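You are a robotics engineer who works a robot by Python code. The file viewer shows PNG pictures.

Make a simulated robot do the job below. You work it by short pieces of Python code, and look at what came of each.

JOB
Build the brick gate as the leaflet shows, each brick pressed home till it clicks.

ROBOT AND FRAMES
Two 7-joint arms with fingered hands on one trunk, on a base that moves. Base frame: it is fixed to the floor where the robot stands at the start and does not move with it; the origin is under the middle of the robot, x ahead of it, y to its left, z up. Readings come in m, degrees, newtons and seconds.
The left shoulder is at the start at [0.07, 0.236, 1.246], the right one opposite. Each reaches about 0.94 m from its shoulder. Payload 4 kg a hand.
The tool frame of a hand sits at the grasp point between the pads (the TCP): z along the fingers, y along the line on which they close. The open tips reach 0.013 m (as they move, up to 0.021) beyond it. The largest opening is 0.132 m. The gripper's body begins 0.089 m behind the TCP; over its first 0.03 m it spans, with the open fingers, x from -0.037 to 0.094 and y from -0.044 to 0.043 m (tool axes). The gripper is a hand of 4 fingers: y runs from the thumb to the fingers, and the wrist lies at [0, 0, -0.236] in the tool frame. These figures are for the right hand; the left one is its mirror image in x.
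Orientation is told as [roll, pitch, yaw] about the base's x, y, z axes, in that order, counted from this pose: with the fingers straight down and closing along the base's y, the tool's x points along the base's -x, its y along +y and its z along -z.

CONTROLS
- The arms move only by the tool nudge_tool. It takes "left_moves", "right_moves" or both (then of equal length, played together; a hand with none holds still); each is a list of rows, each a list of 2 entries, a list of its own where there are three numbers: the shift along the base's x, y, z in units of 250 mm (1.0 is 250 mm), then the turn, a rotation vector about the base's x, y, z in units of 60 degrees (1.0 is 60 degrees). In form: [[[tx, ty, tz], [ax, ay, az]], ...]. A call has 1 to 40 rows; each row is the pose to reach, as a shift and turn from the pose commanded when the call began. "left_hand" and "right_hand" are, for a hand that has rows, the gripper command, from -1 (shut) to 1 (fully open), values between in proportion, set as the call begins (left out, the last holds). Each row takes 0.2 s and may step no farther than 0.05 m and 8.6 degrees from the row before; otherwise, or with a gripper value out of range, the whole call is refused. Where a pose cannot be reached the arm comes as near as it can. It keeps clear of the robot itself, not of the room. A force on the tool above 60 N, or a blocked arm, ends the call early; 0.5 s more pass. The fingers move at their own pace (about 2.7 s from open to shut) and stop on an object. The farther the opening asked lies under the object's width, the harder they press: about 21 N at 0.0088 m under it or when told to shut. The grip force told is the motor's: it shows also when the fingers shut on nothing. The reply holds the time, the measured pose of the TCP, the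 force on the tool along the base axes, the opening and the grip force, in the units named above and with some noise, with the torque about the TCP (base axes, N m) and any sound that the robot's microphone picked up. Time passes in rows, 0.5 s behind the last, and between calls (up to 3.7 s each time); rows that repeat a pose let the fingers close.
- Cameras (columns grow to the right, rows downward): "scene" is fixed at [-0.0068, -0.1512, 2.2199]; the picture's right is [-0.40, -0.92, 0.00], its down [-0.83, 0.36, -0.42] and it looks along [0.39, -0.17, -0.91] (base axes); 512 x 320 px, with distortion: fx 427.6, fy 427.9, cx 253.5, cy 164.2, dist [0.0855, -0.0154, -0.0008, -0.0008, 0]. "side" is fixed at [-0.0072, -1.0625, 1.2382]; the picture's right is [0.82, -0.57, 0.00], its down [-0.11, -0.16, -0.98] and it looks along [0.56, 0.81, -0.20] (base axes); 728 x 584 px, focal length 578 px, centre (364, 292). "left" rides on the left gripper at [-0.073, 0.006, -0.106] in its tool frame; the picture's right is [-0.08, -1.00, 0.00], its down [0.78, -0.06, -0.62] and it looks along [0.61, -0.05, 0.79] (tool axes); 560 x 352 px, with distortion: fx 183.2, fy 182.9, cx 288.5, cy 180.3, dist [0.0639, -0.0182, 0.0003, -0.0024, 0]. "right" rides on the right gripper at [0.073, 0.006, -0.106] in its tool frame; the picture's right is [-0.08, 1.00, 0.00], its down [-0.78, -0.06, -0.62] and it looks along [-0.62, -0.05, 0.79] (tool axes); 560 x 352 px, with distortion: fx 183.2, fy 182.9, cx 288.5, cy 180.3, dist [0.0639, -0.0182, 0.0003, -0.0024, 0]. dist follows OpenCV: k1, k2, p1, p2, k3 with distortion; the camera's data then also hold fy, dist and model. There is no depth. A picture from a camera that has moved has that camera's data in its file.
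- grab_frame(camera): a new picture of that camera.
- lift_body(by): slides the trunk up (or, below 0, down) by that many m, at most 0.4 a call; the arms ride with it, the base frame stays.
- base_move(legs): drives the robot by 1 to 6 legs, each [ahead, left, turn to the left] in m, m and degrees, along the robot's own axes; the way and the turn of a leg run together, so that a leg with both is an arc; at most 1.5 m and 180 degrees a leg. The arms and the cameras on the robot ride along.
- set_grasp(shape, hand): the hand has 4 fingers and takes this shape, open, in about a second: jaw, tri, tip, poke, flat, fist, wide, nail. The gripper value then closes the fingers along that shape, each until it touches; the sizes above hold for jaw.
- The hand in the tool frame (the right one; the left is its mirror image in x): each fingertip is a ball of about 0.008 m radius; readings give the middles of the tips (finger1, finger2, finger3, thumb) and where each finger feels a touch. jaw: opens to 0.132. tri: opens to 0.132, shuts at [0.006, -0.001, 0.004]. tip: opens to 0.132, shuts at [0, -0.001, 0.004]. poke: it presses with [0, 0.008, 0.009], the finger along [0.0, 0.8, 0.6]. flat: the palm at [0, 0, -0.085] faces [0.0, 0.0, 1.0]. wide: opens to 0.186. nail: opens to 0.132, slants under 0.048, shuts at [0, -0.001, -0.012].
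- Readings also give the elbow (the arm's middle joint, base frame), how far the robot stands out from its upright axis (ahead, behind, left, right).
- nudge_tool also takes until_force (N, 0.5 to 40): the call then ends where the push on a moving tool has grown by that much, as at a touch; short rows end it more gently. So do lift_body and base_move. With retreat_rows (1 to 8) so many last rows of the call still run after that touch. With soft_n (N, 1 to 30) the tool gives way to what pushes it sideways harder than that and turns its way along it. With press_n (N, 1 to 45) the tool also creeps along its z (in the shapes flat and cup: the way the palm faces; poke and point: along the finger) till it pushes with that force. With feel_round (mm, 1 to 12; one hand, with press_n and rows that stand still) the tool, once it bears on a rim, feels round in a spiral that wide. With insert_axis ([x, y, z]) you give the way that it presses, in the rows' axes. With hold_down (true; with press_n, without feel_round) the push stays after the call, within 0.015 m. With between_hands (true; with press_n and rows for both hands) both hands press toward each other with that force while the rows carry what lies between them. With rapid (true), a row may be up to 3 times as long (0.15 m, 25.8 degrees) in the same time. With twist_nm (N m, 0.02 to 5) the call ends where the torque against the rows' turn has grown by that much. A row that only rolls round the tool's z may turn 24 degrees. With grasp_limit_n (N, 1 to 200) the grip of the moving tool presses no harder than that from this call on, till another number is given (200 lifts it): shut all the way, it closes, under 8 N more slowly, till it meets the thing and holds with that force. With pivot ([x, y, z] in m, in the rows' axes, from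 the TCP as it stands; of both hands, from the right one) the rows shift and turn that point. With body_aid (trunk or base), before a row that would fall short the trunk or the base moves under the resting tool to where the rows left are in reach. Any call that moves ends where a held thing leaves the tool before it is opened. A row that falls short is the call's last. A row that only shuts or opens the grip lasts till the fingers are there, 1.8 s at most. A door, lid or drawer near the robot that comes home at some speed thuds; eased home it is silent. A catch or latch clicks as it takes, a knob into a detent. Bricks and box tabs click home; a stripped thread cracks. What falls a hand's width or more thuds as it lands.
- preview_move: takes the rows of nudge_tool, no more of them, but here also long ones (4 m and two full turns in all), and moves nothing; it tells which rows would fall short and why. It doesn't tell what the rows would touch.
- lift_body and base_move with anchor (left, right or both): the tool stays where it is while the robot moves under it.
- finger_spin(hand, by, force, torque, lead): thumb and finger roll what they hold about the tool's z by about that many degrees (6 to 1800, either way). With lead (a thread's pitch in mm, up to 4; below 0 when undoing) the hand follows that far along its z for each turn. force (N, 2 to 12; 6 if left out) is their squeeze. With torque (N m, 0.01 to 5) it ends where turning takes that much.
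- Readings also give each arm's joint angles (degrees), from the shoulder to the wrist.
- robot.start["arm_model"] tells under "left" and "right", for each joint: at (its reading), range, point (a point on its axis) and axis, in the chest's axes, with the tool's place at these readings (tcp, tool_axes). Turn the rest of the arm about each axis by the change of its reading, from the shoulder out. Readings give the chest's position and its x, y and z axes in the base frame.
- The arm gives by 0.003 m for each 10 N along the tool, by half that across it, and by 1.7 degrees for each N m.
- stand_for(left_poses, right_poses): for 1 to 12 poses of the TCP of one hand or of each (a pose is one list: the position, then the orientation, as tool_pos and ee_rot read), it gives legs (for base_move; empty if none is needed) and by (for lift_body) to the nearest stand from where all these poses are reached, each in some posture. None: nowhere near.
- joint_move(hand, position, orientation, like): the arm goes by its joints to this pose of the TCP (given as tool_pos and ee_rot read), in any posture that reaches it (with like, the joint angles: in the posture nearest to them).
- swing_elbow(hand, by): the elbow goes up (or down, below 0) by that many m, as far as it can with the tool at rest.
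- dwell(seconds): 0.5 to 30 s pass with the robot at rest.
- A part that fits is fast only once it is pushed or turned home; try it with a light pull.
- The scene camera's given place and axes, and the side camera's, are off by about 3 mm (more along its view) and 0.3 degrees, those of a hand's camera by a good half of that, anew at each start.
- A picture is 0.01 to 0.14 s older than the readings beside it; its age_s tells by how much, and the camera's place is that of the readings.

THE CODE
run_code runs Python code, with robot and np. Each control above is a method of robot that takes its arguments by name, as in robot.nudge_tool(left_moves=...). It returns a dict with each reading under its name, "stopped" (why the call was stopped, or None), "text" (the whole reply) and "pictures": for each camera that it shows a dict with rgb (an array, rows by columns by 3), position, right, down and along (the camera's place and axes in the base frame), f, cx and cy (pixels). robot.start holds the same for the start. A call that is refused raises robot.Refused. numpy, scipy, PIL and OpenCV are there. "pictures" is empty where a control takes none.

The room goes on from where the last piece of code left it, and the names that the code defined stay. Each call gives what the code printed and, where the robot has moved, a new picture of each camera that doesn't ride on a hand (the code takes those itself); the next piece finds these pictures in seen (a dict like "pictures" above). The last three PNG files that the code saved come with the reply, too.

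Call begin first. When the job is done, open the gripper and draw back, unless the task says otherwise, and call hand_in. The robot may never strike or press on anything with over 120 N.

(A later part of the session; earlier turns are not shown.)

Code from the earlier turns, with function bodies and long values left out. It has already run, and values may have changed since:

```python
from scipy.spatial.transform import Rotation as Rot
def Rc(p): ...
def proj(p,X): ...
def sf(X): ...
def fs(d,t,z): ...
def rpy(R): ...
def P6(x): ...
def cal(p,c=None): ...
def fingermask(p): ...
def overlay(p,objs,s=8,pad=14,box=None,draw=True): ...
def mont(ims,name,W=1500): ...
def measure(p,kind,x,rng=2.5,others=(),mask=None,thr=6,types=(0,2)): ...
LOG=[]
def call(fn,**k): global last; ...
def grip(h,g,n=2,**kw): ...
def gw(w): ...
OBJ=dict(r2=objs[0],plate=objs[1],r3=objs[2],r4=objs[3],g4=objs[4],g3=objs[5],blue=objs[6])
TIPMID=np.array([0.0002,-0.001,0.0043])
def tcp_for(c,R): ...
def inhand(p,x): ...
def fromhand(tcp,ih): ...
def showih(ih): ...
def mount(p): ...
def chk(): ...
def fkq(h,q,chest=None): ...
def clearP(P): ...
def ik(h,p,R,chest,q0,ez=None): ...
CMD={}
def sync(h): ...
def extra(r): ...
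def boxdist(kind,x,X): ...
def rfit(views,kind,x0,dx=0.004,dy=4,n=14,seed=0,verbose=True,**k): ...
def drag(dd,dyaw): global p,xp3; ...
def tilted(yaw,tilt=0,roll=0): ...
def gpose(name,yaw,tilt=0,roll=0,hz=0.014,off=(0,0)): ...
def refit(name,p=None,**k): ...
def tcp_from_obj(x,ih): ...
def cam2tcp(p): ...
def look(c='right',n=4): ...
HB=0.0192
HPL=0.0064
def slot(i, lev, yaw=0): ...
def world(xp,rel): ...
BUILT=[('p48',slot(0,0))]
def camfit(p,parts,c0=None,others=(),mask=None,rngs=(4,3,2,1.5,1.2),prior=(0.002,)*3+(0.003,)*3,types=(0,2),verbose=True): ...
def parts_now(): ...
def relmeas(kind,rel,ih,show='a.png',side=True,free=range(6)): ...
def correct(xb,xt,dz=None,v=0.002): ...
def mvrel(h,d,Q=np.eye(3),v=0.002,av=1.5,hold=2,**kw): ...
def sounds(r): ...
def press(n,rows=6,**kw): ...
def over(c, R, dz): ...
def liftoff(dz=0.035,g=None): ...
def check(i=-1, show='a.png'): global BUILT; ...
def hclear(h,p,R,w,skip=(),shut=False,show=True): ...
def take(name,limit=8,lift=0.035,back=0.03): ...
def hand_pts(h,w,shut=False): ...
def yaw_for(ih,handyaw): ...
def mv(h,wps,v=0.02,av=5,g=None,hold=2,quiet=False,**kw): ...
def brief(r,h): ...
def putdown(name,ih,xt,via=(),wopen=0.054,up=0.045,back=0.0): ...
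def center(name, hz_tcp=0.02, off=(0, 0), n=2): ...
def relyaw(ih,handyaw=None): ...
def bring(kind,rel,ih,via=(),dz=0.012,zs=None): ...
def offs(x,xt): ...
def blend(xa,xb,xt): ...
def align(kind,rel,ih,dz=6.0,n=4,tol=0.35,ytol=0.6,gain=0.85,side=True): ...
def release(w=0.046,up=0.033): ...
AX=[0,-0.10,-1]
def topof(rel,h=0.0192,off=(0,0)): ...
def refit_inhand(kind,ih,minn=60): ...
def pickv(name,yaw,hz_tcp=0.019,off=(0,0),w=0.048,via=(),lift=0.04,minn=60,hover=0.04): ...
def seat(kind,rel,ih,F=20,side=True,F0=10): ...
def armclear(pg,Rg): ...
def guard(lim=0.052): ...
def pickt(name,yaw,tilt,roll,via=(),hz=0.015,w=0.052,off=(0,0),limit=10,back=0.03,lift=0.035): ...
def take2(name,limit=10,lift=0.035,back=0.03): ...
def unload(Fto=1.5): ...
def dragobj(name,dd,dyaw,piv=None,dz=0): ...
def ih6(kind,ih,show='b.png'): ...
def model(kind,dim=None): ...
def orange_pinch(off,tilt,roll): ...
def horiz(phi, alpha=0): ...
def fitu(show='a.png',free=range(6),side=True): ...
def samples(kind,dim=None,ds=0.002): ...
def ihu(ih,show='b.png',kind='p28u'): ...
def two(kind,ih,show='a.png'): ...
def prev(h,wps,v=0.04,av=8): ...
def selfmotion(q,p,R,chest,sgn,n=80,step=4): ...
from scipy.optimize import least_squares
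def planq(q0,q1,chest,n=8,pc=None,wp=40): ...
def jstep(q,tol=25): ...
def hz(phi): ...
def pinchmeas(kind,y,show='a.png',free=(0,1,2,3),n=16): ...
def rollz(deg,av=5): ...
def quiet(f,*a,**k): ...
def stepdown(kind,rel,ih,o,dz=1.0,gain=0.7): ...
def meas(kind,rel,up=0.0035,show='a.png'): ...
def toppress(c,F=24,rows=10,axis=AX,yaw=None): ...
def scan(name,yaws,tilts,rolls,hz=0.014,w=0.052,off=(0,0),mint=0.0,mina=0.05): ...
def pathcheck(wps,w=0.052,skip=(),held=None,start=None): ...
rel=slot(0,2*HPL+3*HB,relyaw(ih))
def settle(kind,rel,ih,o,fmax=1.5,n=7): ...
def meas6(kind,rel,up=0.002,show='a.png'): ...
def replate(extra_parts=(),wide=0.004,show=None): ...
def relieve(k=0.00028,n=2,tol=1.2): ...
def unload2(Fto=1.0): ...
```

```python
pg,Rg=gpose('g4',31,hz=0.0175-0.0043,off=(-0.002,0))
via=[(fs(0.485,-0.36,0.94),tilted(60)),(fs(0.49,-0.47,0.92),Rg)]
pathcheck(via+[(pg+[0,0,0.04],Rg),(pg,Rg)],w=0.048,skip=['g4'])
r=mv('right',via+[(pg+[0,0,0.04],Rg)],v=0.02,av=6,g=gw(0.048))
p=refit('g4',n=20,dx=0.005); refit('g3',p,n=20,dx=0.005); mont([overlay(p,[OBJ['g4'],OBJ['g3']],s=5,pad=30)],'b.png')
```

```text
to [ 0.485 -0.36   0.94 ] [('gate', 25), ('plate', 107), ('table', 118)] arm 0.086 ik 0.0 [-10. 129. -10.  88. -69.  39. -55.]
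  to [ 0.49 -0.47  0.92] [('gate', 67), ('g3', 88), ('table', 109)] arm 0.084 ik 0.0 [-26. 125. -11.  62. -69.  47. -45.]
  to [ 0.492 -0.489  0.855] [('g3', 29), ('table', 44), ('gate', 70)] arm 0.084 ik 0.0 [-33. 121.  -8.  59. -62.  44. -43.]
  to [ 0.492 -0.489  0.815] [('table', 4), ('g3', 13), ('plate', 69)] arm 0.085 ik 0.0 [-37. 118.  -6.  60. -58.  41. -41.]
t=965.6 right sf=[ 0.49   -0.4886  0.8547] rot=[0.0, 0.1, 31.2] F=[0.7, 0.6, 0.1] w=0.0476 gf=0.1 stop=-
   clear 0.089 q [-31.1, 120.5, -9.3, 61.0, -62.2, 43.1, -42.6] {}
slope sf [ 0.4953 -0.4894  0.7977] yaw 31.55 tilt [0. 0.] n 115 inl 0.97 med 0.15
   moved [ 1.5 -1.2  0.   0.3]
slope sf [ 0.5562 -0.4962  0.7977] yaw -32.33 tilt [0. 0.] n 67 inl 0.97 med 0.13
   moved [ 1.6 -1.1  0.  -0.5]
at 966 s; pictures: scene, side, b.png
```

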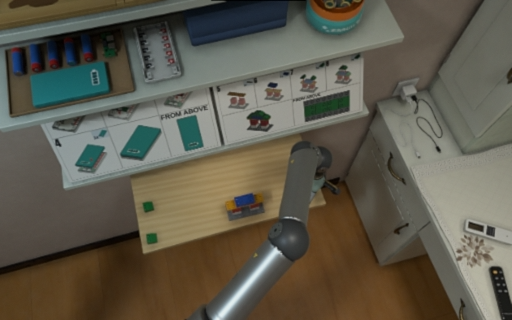

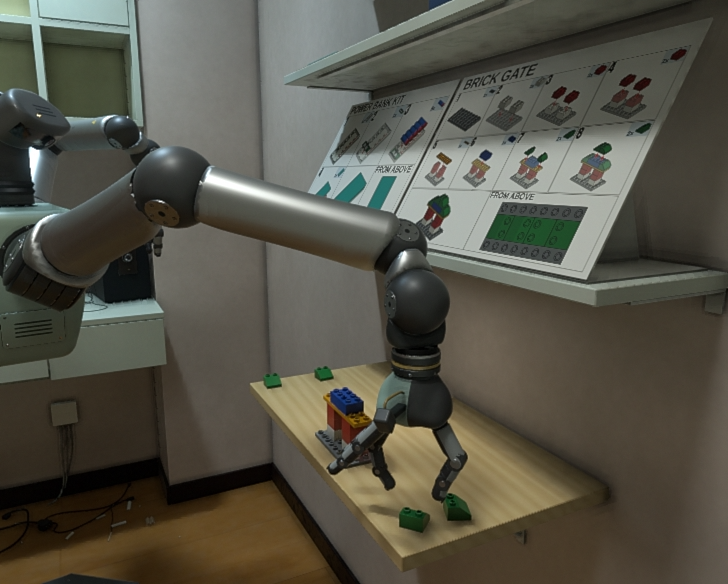

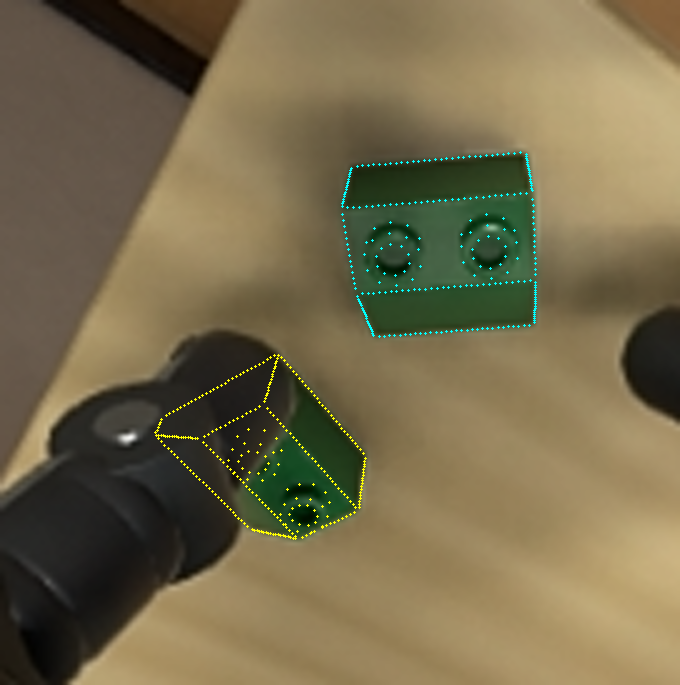

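```python
ih=pickv('g4',31,hz_tcp=0.0178,off=(-0.002,0),lift=0.04,minn=40); del OBJ['g4']
print(relyaw(ih),(ih[0].T@(TIPMID-ih[1])*1e3).round(1))
```

```text
hand clearance mm [('table', 5), ('g3', 13), ('plate', 70), ('gate', 70)]
t=966.2 right sf=[ 0.4929 -0.4899  0.8555] rot=[0.1, 0.2, 31.8] F=[0.2, -0.9, 0.7] w=0.0476 gf=0.1 stop=-
   clear 0.087 q [-31.9, 120.9, -9.3, 60.4, -61.9, 43.9, -43.1] {}
slope sf [ 0.4951 -0.4882  0.7977] yaw 31.46 tilt [0. 0.] n 117 inl 0.78 med 0.23
   moved [ 0.   1.2  0.  -0.1]
slope sf [ 0.4936 -0.4886  0.7977] yaw 31.84 tilt [0. 0.] n 90 inl 0.89 med 0.18
   moved [-1.6 -0.2  0.   0.4]
   center shift [-2.2 -1.9  0.9] [ 0.  -0.3  0.2]
slope sf [ 0.4943 -0.4902  0.7977] yaw 31.6 tilt [0. 0.] n 96 inl 0.93 med 0.13
   moved [ 0.5 -1.7  0.  -0.2]
   center shift [ 0.3  0.3 -0. ] [ 0.  -0.3 -0. ]
t=972.9 right sf=[ 0.4918 -0.4907  0.8155] rot=[0.1, 0.2, 31.7] F=[0.4, 0.5, -0.8] w=0.0278 gf=21.6 stop=-
    [None, [0.0001, 0.0153, 0.0043], None, [0.0, -0.0164, 0.0029]]
slope sf [ 0.4945 -0.4893  0.7977] yaw 31.86 tilt [0. 0.] n 77 inl 0.82 med 0.23
   moved [0.4 0.9 0.  0.3]
  in hand mm [-3.01  0.09 17.09] euler [ 0.13 -0.23 -0.22]
slope sf [ 0.4946 -0.4867  0.8375] yaw 31.88 tilt [0.01 0.01] n 90 inl 0.83 med 0.2
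  in hand mm [-2.89  0.16 17.1 ] euler [ 0.13 -0.23 -0.34]
0.0 [-3.  -1.2 12.8]
at 975 s; pictures: scene, side, b.png
```

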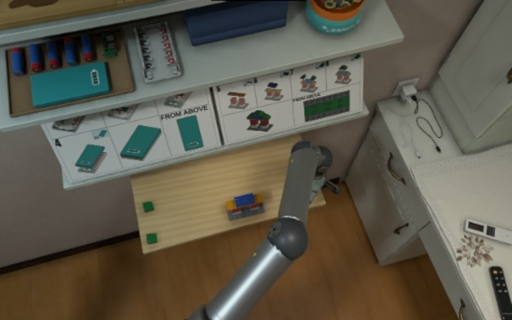

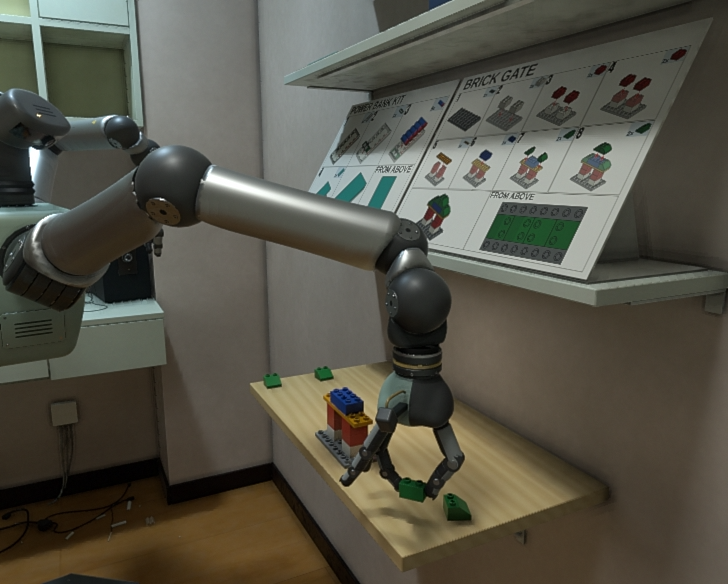

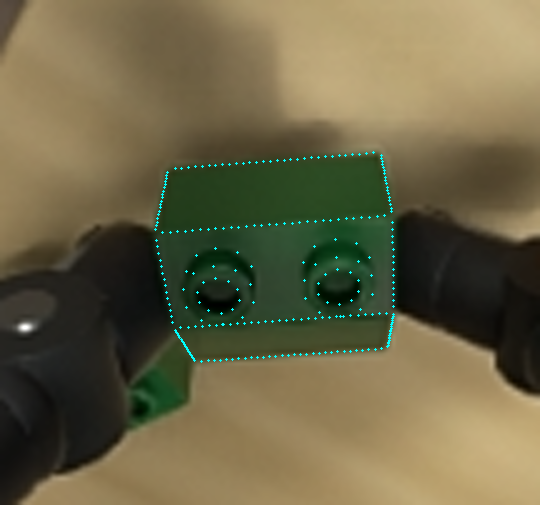

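```python
rel=slot(48,2*HPL+3*HB,0); xt=world(OBJ['plate'][1],rel); pg,Rg=tcp_from_obj(xt,ih); Rp=P6(OBJ['plate'][1])[0]; out=Rp[:,0]*0.004
tp,Rt=CMD['right']
via=[(fs(0.49,-0.47,0.90),Rt),(fs(0.495,-0.38,0.935),Rg),(np.r_[(pg+out)[:2],0.935],Rg),(pg+out+[0,0,0.026],Rg)]
pathcheck(via+[(pg+out*0.5+[0,0,0.008],Rg),(pg,Rg)],w=0.03,held=('slope',ih))
r=mv('right',via[:3],v=0.015,av=6); r=mv('right',via[3:],v=0.006)
ih=ihu(ih,kind='slope',show=None); xa,xb,xt,q=relmeas('slope',rel,ih,free=(0,1,2,3))
```

```text
to [ 0.49 -0.47  0.9 ] [('held-g3', 34), ('g3', 37), ('table', 51)] arm 0.085 ik 0.0 [-27. 124. -11.  63. -66.  45. -43.]
  to [ 0.495 -0.38   0.935] [('held-gate', 59), ('gate', 69), ('held-g3', 73)] arm 0.084 ik 0.0 [-15. 133. -15.  84. -60.  44. -74.]
  to [ 0.507 -0.212  0.935] [('held-gate', 26), ('gate', 31), ('held-plate', 109)] arm 0.073 ik 0.0 [-15. 135.   3. 105. -61.  37. -48.]
  to [ 0.507 -0.212  0.911] [('held-gate', 5), ('gate', 16), ('held-plate', 86)] arm 0.073 ik 0.0 [-17. 134.   3. 106. -59.  34. -47.]
  to [ 0.507 -0.214  0.893] [('held-gate', 2), ('gate', 9), ('held-plate', 68)] arm 0.073 ik 0.0 [-19. 132.   3. 106. -58.  32. -46.]
  to [ 0.507 -0.216  0.885] [('held-gate', 0), ('gate', 2), ('held-plate', 60)] arm 0.073 ik 0.0 [-19. 132.   2. 107. -57.  31. -46.]
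t=980.8 right sf=[ 0.507  -0.2117  0.9354] rot=[0.4, 0.3, 80.2] F=[-0.4, 0.3, 1.3] w=0.0278 gf=20.8 stop=-
   clear 0.077 q [-14.2, 133.7, 4.4, 105.7, -63.5, 36.3, -48.4] {'right_touch': [None, [0.0003, 0.0156, 0.0032], None, [0.0001, -0.0148, 0.0029]]}
t=982.5 right sf=[ 0.5072 -0.2115  0.9108] rot=[0.4, 0.3, 80.2] F=[-0.4, 0.2, -0.2] w=0.0278 gf=21.5 stop=-
   clear 0.076 q [-16.2, 132.1, 4.2, 106.6, -61.7, 33.4, -47.2] {'right_touch': [None, [-0.0003, 0.0164, 0.0038], None, [0.0001, -0.0162, 0.0034]]}
slope sf [ 0.5069 -0.2102  0.8927] yaw 80.23 tilt [0.   0.12] n 105 inl 0.92 med 0.18
   pinch point in plate frame [-2.5 -1.1 11.7]
  camfit right [ 0.15  0.68 -0.79 -1.03 -3.74 -1.63] n 330 inl 0.8 med 0.22
   hand cam  off mm (along,across,up) [ 2.62 -0.68 25.62] yaw -0.42 tilt [-0.11 -0.02]
  camfit side [ 0.15  0.06 -0.79 -0.05 -0.01 -0.01] n 924 inl 0.8 med 0.19
   two cams  off mm (along,across,up) [ 2.6  -0.7  25.61] yaw -0.5 tilt [-0.11 -0.02]
at 983 s; pictures: scene, side, a.png
```

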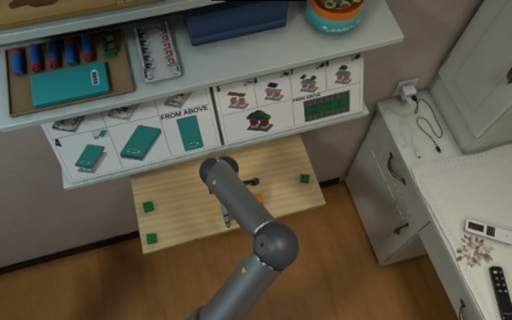

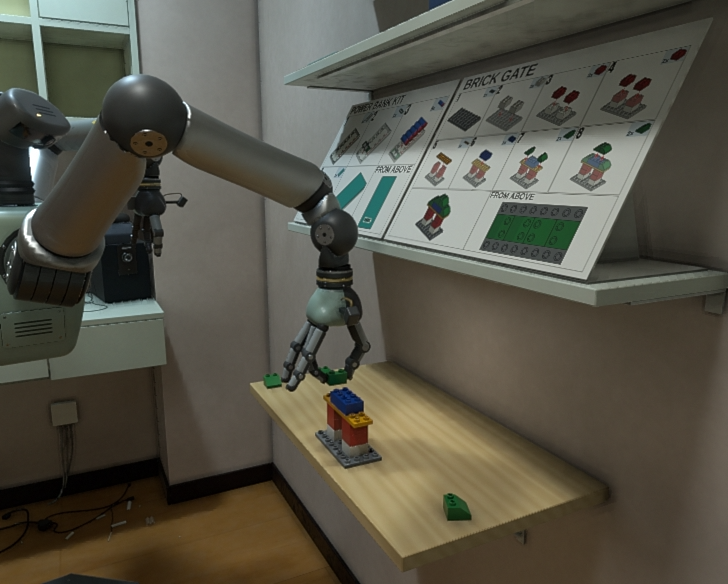

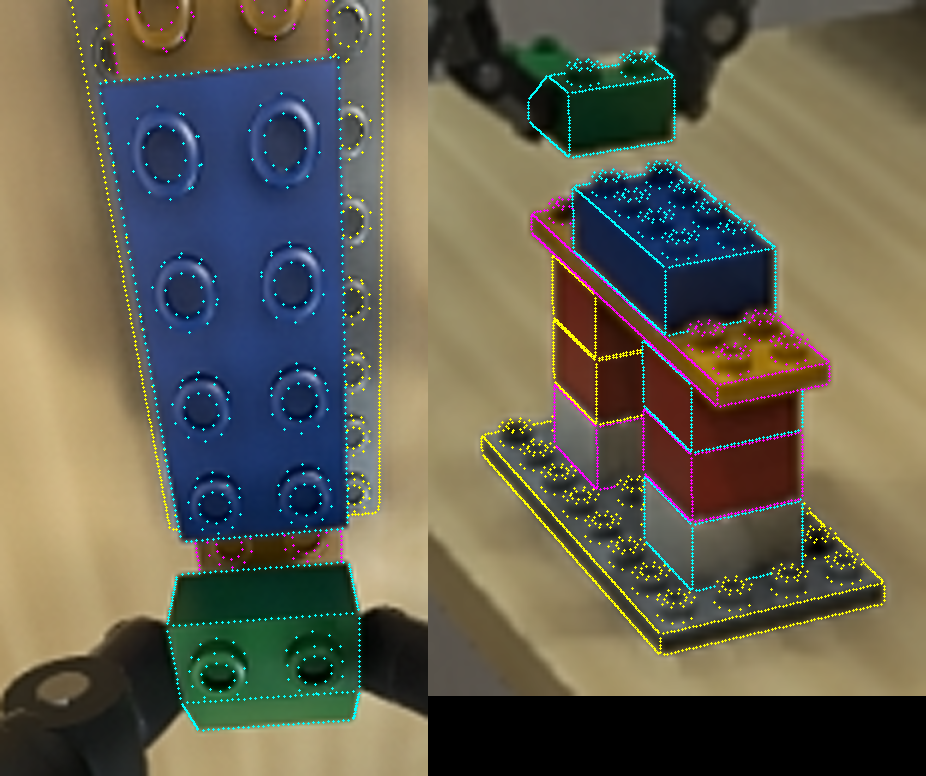

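```python
o=blend(xa,xb,xt)
r=mvrel('right',Rp@np.r_[2.0-o[0],-o[1],7.5-o[2]]*1e-3,Rot.from_euler('z',-o[3],degrees=True).as_matrix(),v=0.003,until_force=3,hold=3)
ih=ihu(ih,kind='slope',show=None); xa,xb,xt,q=relmeas('slope',rel,ih,free=(0,1,2,3)); o=blend(xa,xb,xt); print(o)
```

```text
t=985.1 right sf=[ 0.5067 -0.2123  0.8936] rot=[0.4, 0.3, 80.2] F=[-0.5, 0.1, 0.4] w=0.0278 gf=20.4 stop=-
   clear 0.077 q [-17.5, 130.9, 3.9, 107.3, -60.5, 31.3, -46.6] {'right_touch': [None, [0.0001, 0.0166, 0.0033], None, [-0.0001, -0.0158, 0.002]]}
slope sf [ 0.5061 -0.2112  0.8775] yaw 80.05 tilt [-0.31  0.05] n 103 inl 0.83 med 0.17
   pinch point in plate frame [-2.3 -1.1 11.5]
  camfit right [ 0.2  -0.69  0.63 -2.17 -1.24 -0.41] n 268 inl 0.78 med 0.21
   hand cam  off mm (along,across,up) [1.61 0.56 8.6 ] yaw -0.48 tilt [-0.08  0.2 ]
  camfit side [ 0.15  0.11 -0.64 -0.05 -0.02 -0.02] n 907 inl 0.78 med 0.17
   two cams  off mm (along,across,up) [1.83 0.52 8.24] yaw -0.56 tilt [-0.08  0.2 ]
[ 1.7744  0.5435  8.241  -0.5172]
at 985 s; pictures: scene, side, a.png
```

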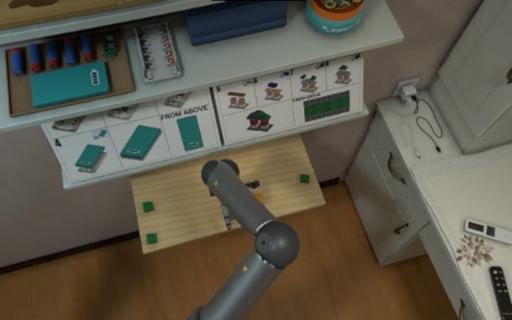

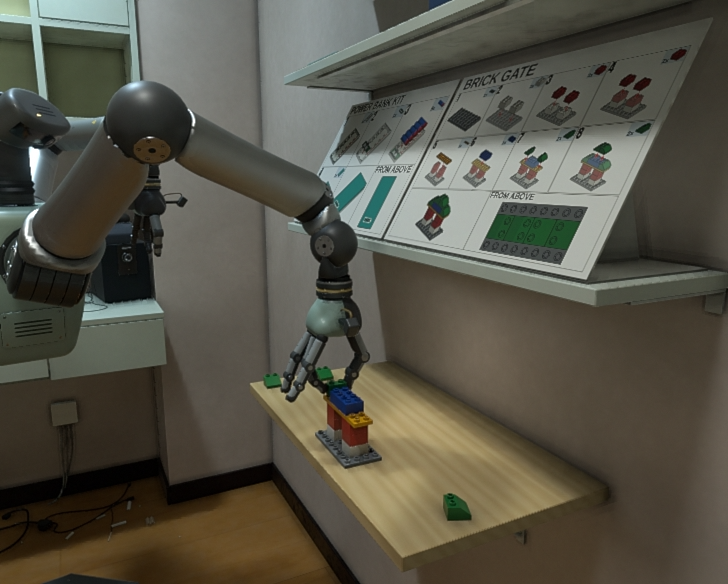

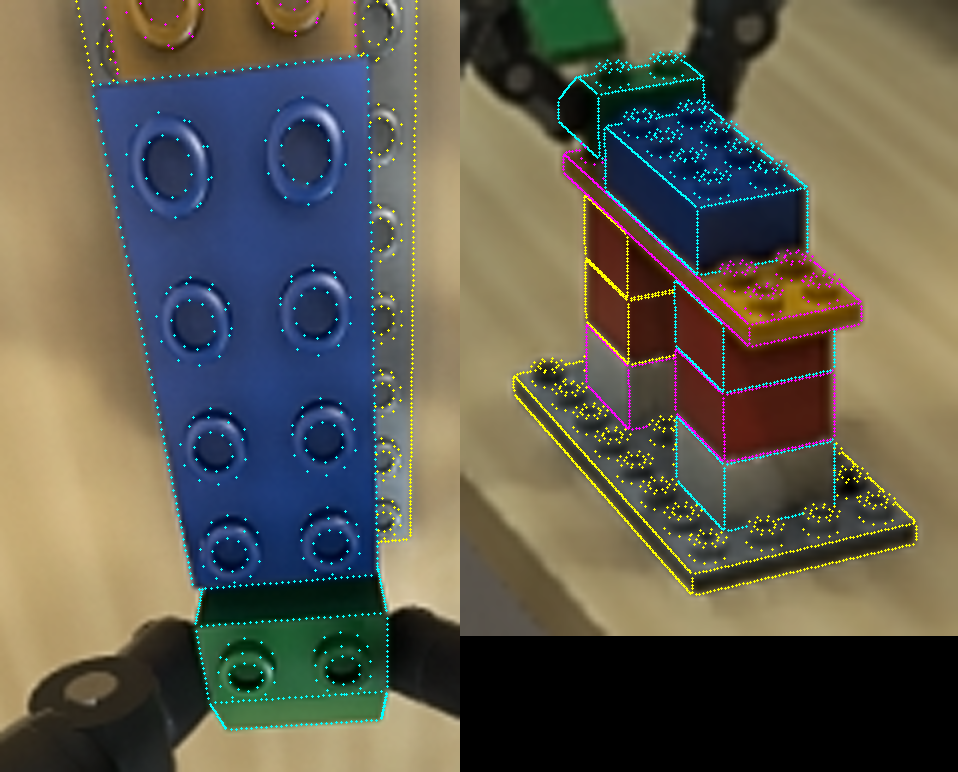

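```python
def settle2(kind,rel,ih,o,fmax=1.5,n=9,gain=0.7):
    Rp=P6(OBJ['plate'][1])[0]
    for i in range(n):
        dz=0.0 if (abs(o[:2]).max()>0.5 and o[2]<5.6) else (1.3 if o[2]>5.8 else 0.9)
        r=mvrel('right',Rp@np.r_[-o[:2]*gain,-dz]*1e-3,Rot.from_euler('z',-o[3]*gain,degrees=True).as_matrix(),v=0.0007,hold=4,quiet=True)
        xa,xb,xt,q=quiet(relmeas,kind,rel,ih,free=(0,1,2,3)); o=blend(xa,xb,xt)
        print('off',o.round(2),'F',r.get('right_mean force'),'w',r['right_gripper_width'],sounds(r))
        if r['right_mean force'][2]>fmax or sounds(r): break
    return o,r
o,r=settle2('slope',rel,ih,o)
```

```text
off [ 1.23 -0.73  6.28  0.05] F [0.02, -0.07, -0.07] w 0.0278 []
off [0.28 0.51 5.43 0.08] F [-0.05, -0.13, 0.03] w 0.0277 []
off [ 0.02 -0.66  5.3  -0.04] F [0.26, 0.05, 0.06] w 0.0277 []
off [ 0.19  0.19  5.3  -0.19] F [0.08, 0.12, -0.08] w 0.0277 []
off [ 0.17  0.04  4.26 -0.06] F [0.27, -0.15, -0.04] w 0.0277 []
off [-0.24  0.14  3.5   0.29] F [-0.26, -0.16, 0.02] w 0.0277 []
off [-0.27  0.13  3.37  0.27] F [-0.44, -0.07, 1.7] w 0.028 []
at 997 s; pictures: scene, side, a.png
```

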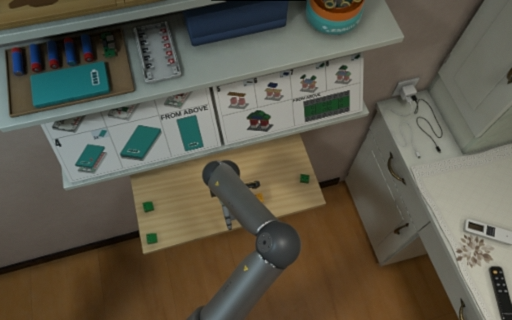

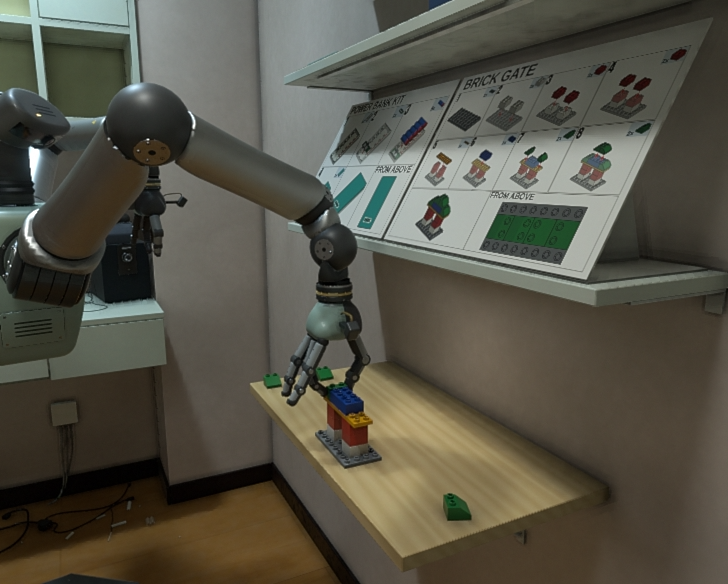

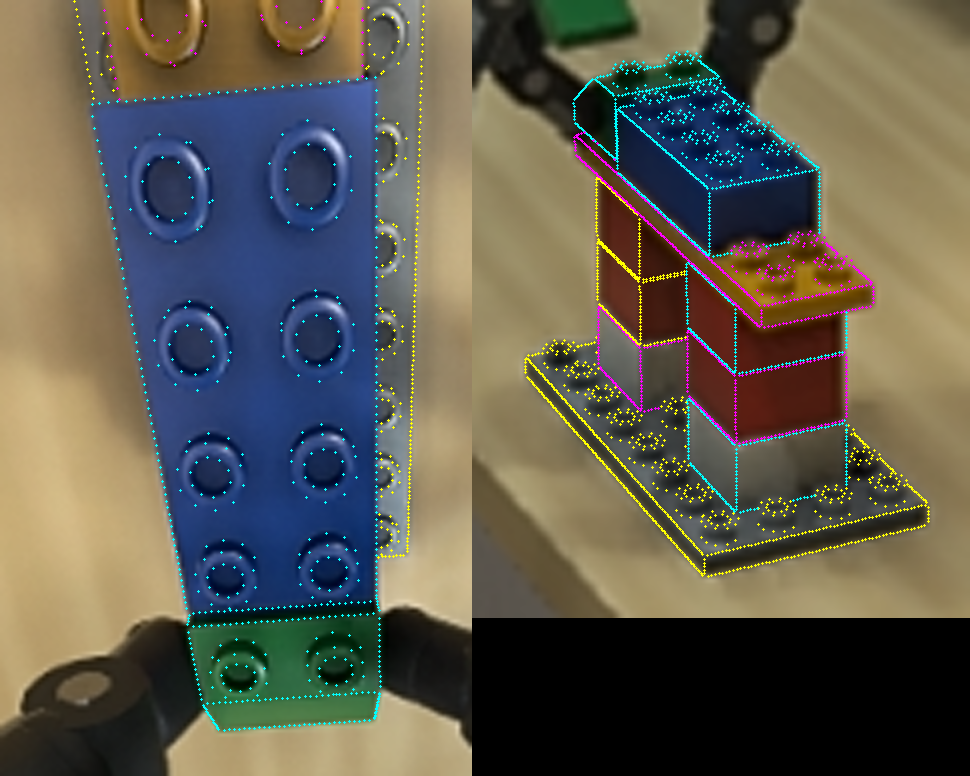

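```python
def press2(Fs=(8,14,20),rows=6,axis=AX):
    heard=[]
    for F in Fs:
        r=press(F,rows=rows,insert_axis=list(np.array(axis)/np.linalg.norm(axis))); heard+=sounds(r); n0=len(LOG)
        relieve(n=1,tol=1.5)
        heard+=[l[2]['heard'] for l in LOG[n0:] if 'heard' in l[2]]
        if heard: break
    return heard
h=press2(); print(h)
_=relmeas('slope',rel,ih,free=(0,1,2,3))
```

```text
t=998.4 right sf=[ 0.506  -0.2141  0.8883] rot=[-0.2, 0.4, 80.8] F=[-0.3, 1.2, 7.3] w=0.0279 gf=20.4 stop=-
    [-0.3, -0.12, 6.28] [0.06, 0.01, -0.01] {'right_touch': [None, [-0.0001, 0.0163, 0.0031], None, [-0.0001, -0.016, 0.0029]]} SOUND []
   F [0.03 0.68 6.64]
t=1000.3 right sf=[ 0.5069 -0.2144  0.8834] rot=[-0.3, 0.4, 80.8] F=[0.1, -0.5, 11.7] w=0.0283 gf=21.4 stop=-
    [-0.16, 0.14, 10.28] [0.05, 0.09, 0.01] {'right_touch': [None, [0.0007, 0.0165, 0.0043], None, [-0.0002, -0.0158, 0.0028]], 'heard': 'click'} SOUND ['heard: click']
   F [-0.37  0.7  12.18]
['heard: click']
  camfit right [-0.82 -0.97 -0.21 -0.44 -2.52 -2.59] n 253 inl 0.8 med 0.21
   hand cam  off mm (along,across,up) [ 0.56  0.02 -0.76] yaw 0.28 tilt [-0.65  0.28]
  camfit side [ 0.17  0.19 -0.68 -0.06 -0.03 -0.03] n 899 inl 0.79 med 0.19
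   two cams  off mm (along,across,up) [ 0.08  0.03 -0.14] yaw 0.41 tilt [-0.65  0.28]
at 1001 s; pictures: scene, side, a.png
```

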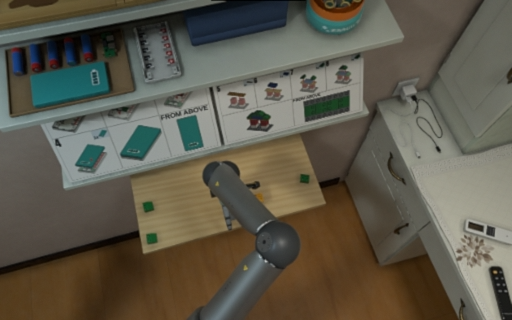

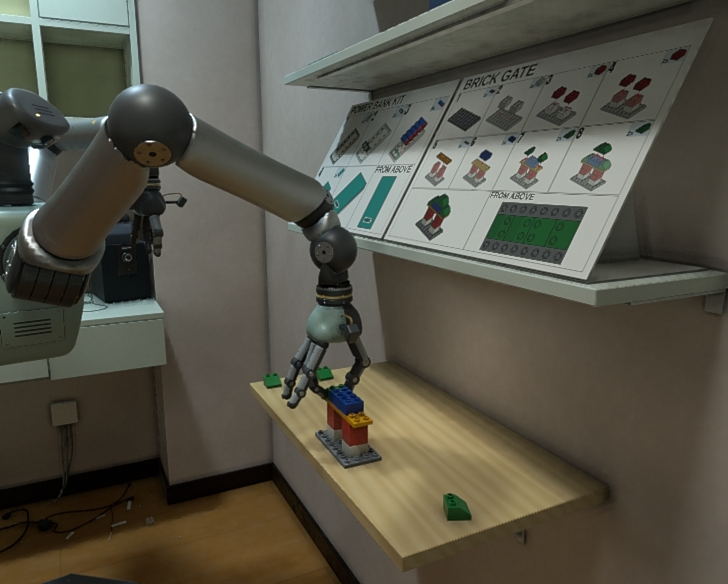

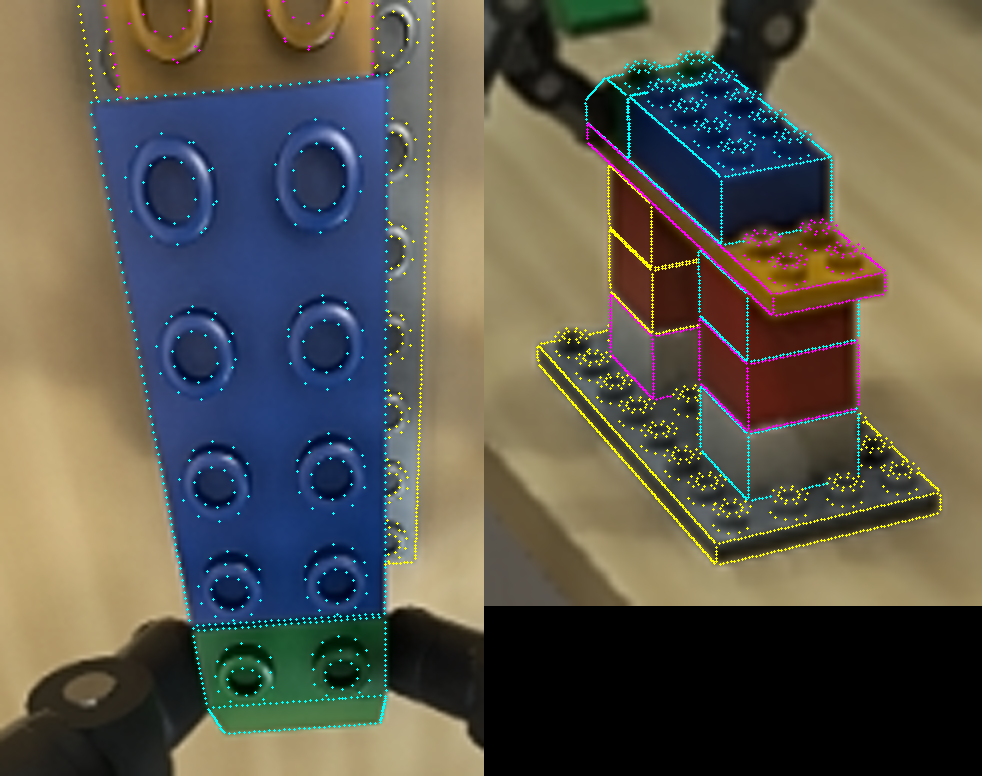

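```python
def release2(w=0.046,up=0.033):
    unload2(); r=grip('right',gw(w),n=3); print(sounds(r)); sync('right'); mvrel('right',[0,0,up],v=0.006,quiet=True)
release2(); BUILT.append(('slope',rel)); replate()
pg,Rg=gpose('g1',80,hz=0.0178-0.0043,off=(-0.002,0))
via=[(fs(0.495,-0.12,0.925),Rg),(fs(0.486,0.06,0.88),Rg),(pg+[0,0,0.04],Rg)]
pathcheck(via+[(pg,Rg)],w=0.048,skip=['g1'])
r=mv('right',via,v=0.02,av=6,g=gw(0.048))
p=refit('g1',n=20,dx=0.005); refit('g2',p,n=20,dx=0.005); mont([overlay(p,[OBJ['g1'],OBJ['g2']],s=4,pad=30)],'b.png')
```

```text
F [-0.39  0.49 12.36]
   F [0.88 0.54 2.61]
   F [ 0.34 -0.02  2.36]
[]
  plate moved [-0.05  0.78  0.   -0.06] [ 0.5053 -0.2599  0.7977] 80.54 945
  to [ 0.495 -0.12   0.925] [('gate', 19), ('plate', 96), ('table', 107)] arm 0.075 ik 0.0 [-19. 136.  15. 115. -60.  34. -31.]
  to [0.486 0.06  0.88 ] [('table', 69), ('g2', 75), ('gate', 78)] arm 0.085 ik 0.0 [-41. 147.  43. 119. -57.  27.  -3.]
  to [0.485 0.068 0.856] [('table', 45), ('g2', 62), ('gate', 179)] arm 0.094 ik 0.0 [-46. 147.  45. 119. -57.  23.  -2.]
  to [0.485 0.068 0.816] [('table', 5), ('g2', 41), ('gate', 168)] arm 0.099 ik 0.0 [-51. 147.  44. 119. -56.  18.  -1.]
t=1012.8 right sf=[0.485  0.0701 0.8556] rot=[0.3, -0.3, 79.8] F=[0.2, -0.5, -0.2] w=0.0487 gf=0.1 stop=-
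   clear 0.1 q [-48.7, 144.6, 50.1, 119.1, -62.4, 22.4, -2.2] {}
slope sf [0.4854 0.0671 0.7977] yaw -100.83 tilt [0. 0.] n 83 inl 0.93 med 0.15
   moved [ 0.   0.9  0.  -0.5]
slope sf [0.6007 0.0597 0.7977] yaw -94.56 tilt [0. 0.] n 110 inl 0.93 med 0.13
   moved [ 0.3  0.8  0.  -0. ]
at 1013 s; pictures: scene, side, b.png
```

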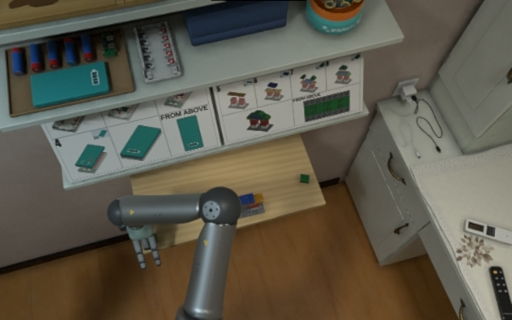

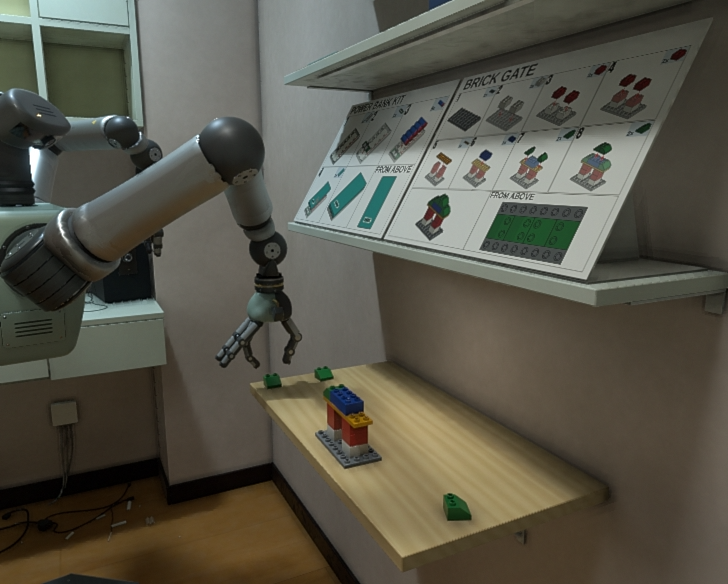

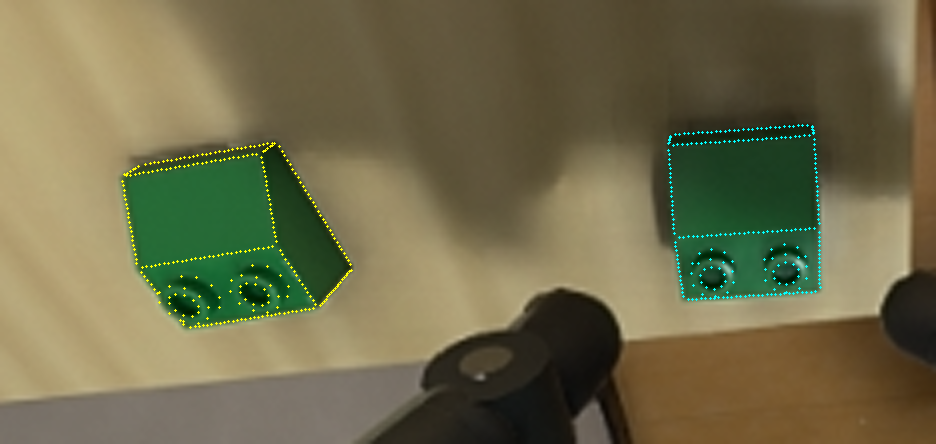

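```python
ih=pickv('g1',80,hz_tcp=0.0178,off=(-0.0025,0),lift=0.04,minn=40); del OBJ['g1']
print(relyaw(ih),(ih[0].T@(TIPMID-ih[1])*1e3).round(1))
```

```text
hand clearance mm [('table', 5), ('g2', 41), ('gate', 169), ('plate', 198)]
t=1013.5 right sf=[0.4844 0.0704 0.8563] rot=[0.3, -0.1, 79.2] F=[0.2, -0.4, 1.0] w=0.0487 gf=0.1 stop=-
   clear 0.1 q [-48.7, 144.6, 50.2, 119.1, -62.5, 22.5, -1.7] {}
slope sf [0.4844 0.0674 0.7977] yaw -100.28 tilt [0. 0.] n 69 inl 0.93 med 0.14
   moved [-1.   0.4  0.   0.5]
slope sf [0.4836 0.0678 0.7977] yaw -100.76 tilt [0. 0.] n 61 inl 0.98 med 0.13
   moved [-0.8  0.6  0.  -0.5]
   center shift [ 0.8 -0.2  0.1] [ 0.  -0.1 -0.5]
slope sf [0.4843 0.0664 0.7977] yaw -100.94 tilt [0. 0.] n 50 inl 0.92 med 0.18
   moved [ 0.6 -1.5  0.  -0.2]
   center shift [-0.5 -0.2 -0. ] [-0.  -0.  -0.1]
t=1019.0 right sf=[0.4845 0.0698 0.8164] rot=[-0.1, 0.2, 79.2] F=[0.6, -0.8, 0.7] w=0.0289 gf=20.9 stop=-
    [None, [0.0003, 0.0154, 0.0035], None, [-0.0003, -0.0167, 0.003]]
slope sf [0.4843 0.067  0.7977] yaw -99.75 tilt [0. 0.] n 45 inl 0.89 med 0.21
   moved [0.1 0.5 0.  1.2]
  in hand mm [ 2.37 -0.01 16.91] euler [ -0.05  -0.   178.96]
slope sf [0.4856 0.0673 0.8368] yaw -100.19 tilt [-0.02 -0.06] n 66 inl 0.85 med 0.19
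  in hand mm [ 2.44 -0.03 16.91] euler [ -0.05  -0.   179.33]
-180.0 [-2.2  1.  12.6]
at 1021 s; pictures: scene, side, b.png
```

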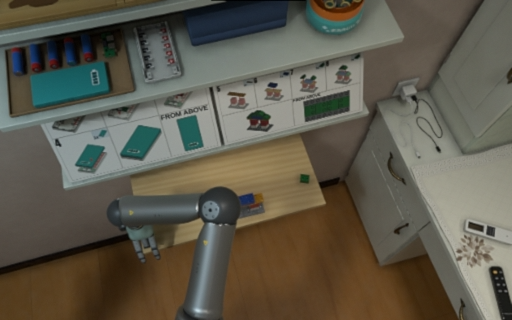

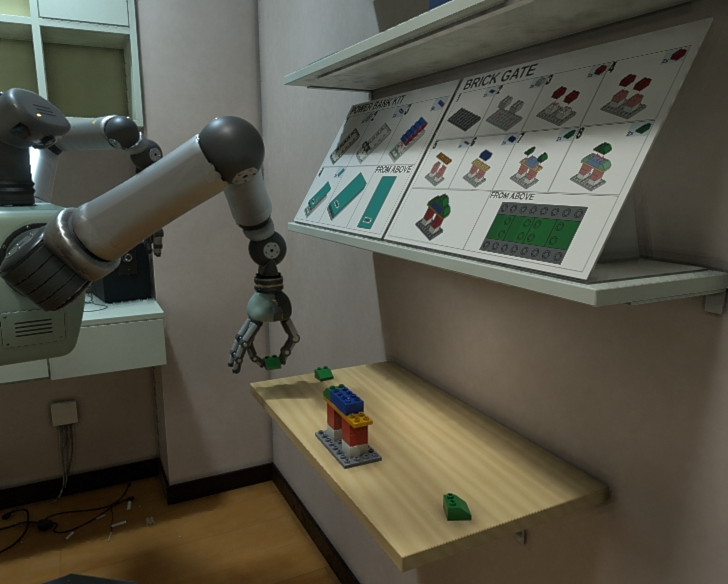

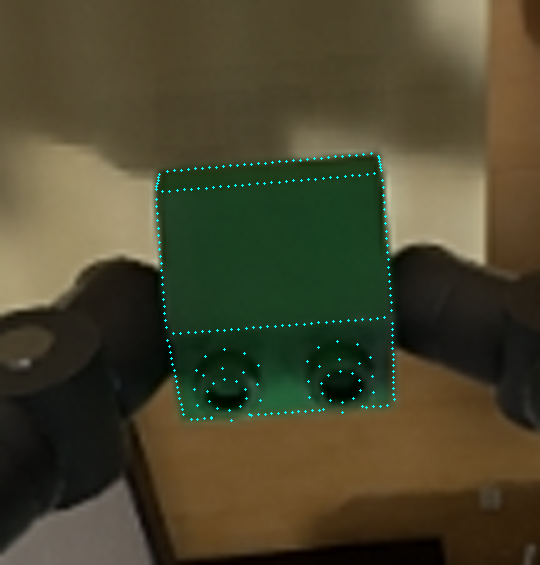

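```python
rel=slot(-48,2*HPL+3*HB,180); xt=world(OBJ['plate'][1],rel); pg,Rg=tcp_from_obj(xt,ih); Rp=P6(OBJ['plate'][1])[0]; out=-Rp[:,0]*0.004
Rg=tilted(rpy(Rg)[2])
via=[(fs(0.495,-0.02,0.90),Rg),(fs(0.50,-0.10,0.935),Rg),(np.r_[(pg+out)[:2],0.935],Rg),(pg+out+[0,0,0.026],Rg)]
pathcheck(via+[(pg+out*0.5+[0,0,0.008],Rg),(pg,Rg)],w=0.03,held=('slope',ih))
r=mv('right',via[:3],v=0.015,av=6); r=mv('right',via[3:],v=0.006)
xa,xb,xt,q=relmeas('slope',rel,ih,free=(0,1,2,3)); o=blend(xa,xb,xt)
```

```text
to [ 0.495 -0.02   0.9  ] [('table', 48), ('g2', 72), ('held-g2', 85)] arm 0.085 ik 0.0 [-39. 134.  43. 117. -69.  27. -18.]
  to [ 0.5   -0.1    0.935] [('held-gate', 82), ('table', 92), ('gate', 94)] arm 0.08 ik 0.0 [-30. 127.  37. 113. -78.  29. -33.]
  to [ 0.504 -0.309  0.935] [('held-gate', 26), ('gate', 30), ('held-plate', 109)] arm 0.076 ik 0.0 [-17. 119.  12.  89. -84.  28. -72.]
  to [ 0.504 -0.309  0.911] [('held-gate', 5), ('gate', 16), ('held-plate', 86)] arm 0.076 ik 0.0 [-18. 117.  12.  90. -82.  26. -71.]
  to [ 0.504 -0.307  0.893] [('held-gate', 2), ('gate', 9), ('held-plate', 68)] arm 0.076 ik 0.0 [-19. 116.  12.  92. -80.  24. -69.]
  to [ 0.504 -0.305  0.885] [('held-gate', 0), ('gate', 2), ('held-plate', 60)] arm 0.076 ik 0.0 [-20. 115.  12.  92. -79.  23. -69.]
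t=1027.8 right sf=[ 0.5043 -0.3077  0.9358] rot=[0.2, -0.1, 80.1] F=[-0.2, 0.6, 0.3] w=0.0289 gf=20.6 stop=-
   clear 0.08 q [-12.1, 129.4, -4.0, 93.4, -68.0, 37.3, -66.3] {'right_touch': [None, [-0.0002, 0.015, 0.0046], None, [0.0007, -0.0167, 0.0031]]}
t=1029.7 right sf=[ 0.5043 -0.3086  0.9102] rot=[0.1, -0.3, 80.2] F=[-0.2, -0.9, -0.6] w=0.0289 gf=21.2 stop=-
   clear 0.079 q [-13.6, 127.4, -4.0, 94.5, -66.1, 34.6, -64.9] {'right_touch': [None, [-0.0001, 0.015, 0.0042], None, [0.0003, -0.0152, 0.0029]]}
  camfit right [-0.38 -0.24  0.45  0.48  0.88 -1.71] n 424 inl 0.9 med 0.16
   hand cam  off mm (along,across,up) [-2.97 -0.68 24.27] yaw 0.15 tilt [ 0.21 -0.16]
  camfit side [-0.3  -0.05 -0.26 -0.03 -0.03 -0.02] n 913 inl 0.73 med 0.22
   two cams  off mm (along,across,up) [-2.95 -0.6  24.26] yaw -0.06 tilt [ 0.21 -0.16]
at 1030 s; pictures: scene, side, a.png
```

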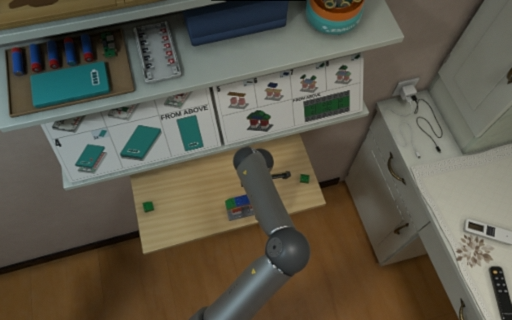

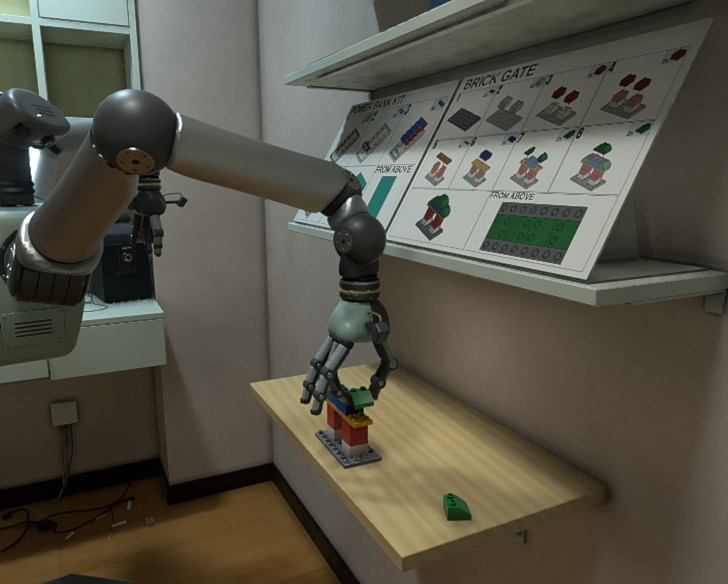

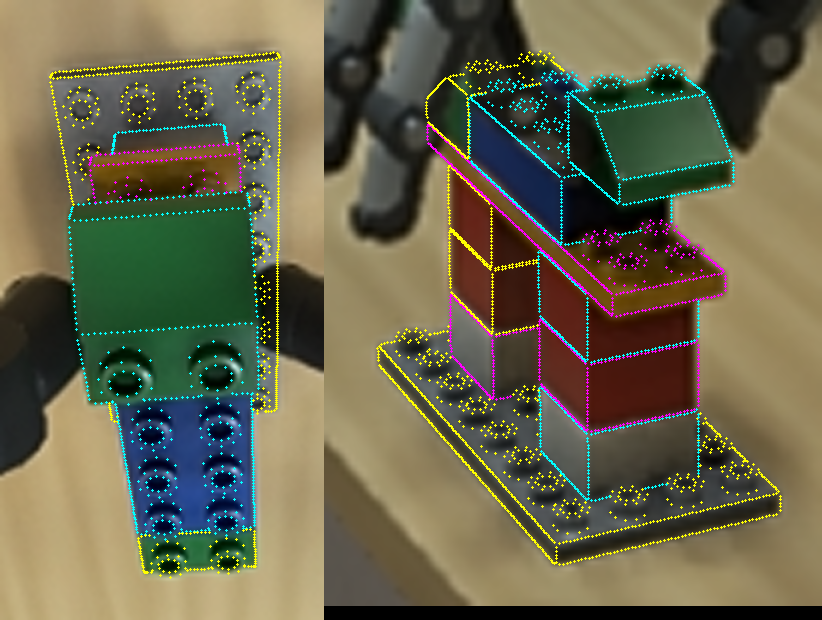

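```python
r=mvrel('right',Rp@np.r_[-2.0-o[0],-o[1],7.5-o[2]]*1e-3,Rot.from_euler('z',-o[3],degrees=True).as_matrix(),v=0.003,until_force=3,hold=3)
xa,xb,xt,q=relmeas('slope',rel,ih,free=(0,1,2,3)); o=blend(xa,xb,xt); print(o); assert not r['stopped'] and abs(o[2]-7.5)<2
o,r=settle2('slope',rel,ih,o)
```

```text
t=1032.1 right sf=[ 0.5029 -0.3082  0.8943] rot=[0.2, -0.3, 80.1] F=[-0.4, 1.0, 0.8] w=0.0289 gf=21.0 stop=-
   clear 0.081 q [-14.2, 125.9, -4.2, 95.5, -65.0, 32.6, -63.9] {'right_touch': [None, [0.0005, 0.0151, 0.0036], None, [-0.0002, -0.0159, 0.0035]]}
  camfit right [ 0.03  0.96 -0.36  0.93 -0.52 -0.27] n 477 inl 0.93 med 0.16
   hand cam  off mm (along,across,up) [-2.36  0.94  7.62] yaw -0.04 tilt [ 0.13 -0.12]
  camfit side [-0.28 -0.12 -0.44 -0.02 -0.03 -0.01] n 863 inl 0.72 med 0.21
   two cams  off mm (along,across,up) [-2.37  0.98  7.66] yaw -0.08 tilt [ 0.13 -0.12]
[-2.3699  0.9576  7.6554 -0.0628]
off [-0.06  0.37  7.05  0.12] F [0.25, 0.47, -0.11] w 0.0289 []
off [-0.48 -0.25  5.26  0.19] F [0.21, 0.21, 0.09] w 0.0289 []
off [ 0.18  0.08  4.74 -0.19] F [0.0, -0.07, -0.49] w 0.0289 []
off [-0.02  0.13  3.68 -0.24] F [-0.19, 0.29, 0.21] w 0.0289 []
off [0.26 0.24 3.1  0.09] F [-0.22, 0.46, 1.83] w 0.0289 []
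at 1041 s; pictures: scene, side, a.png
```

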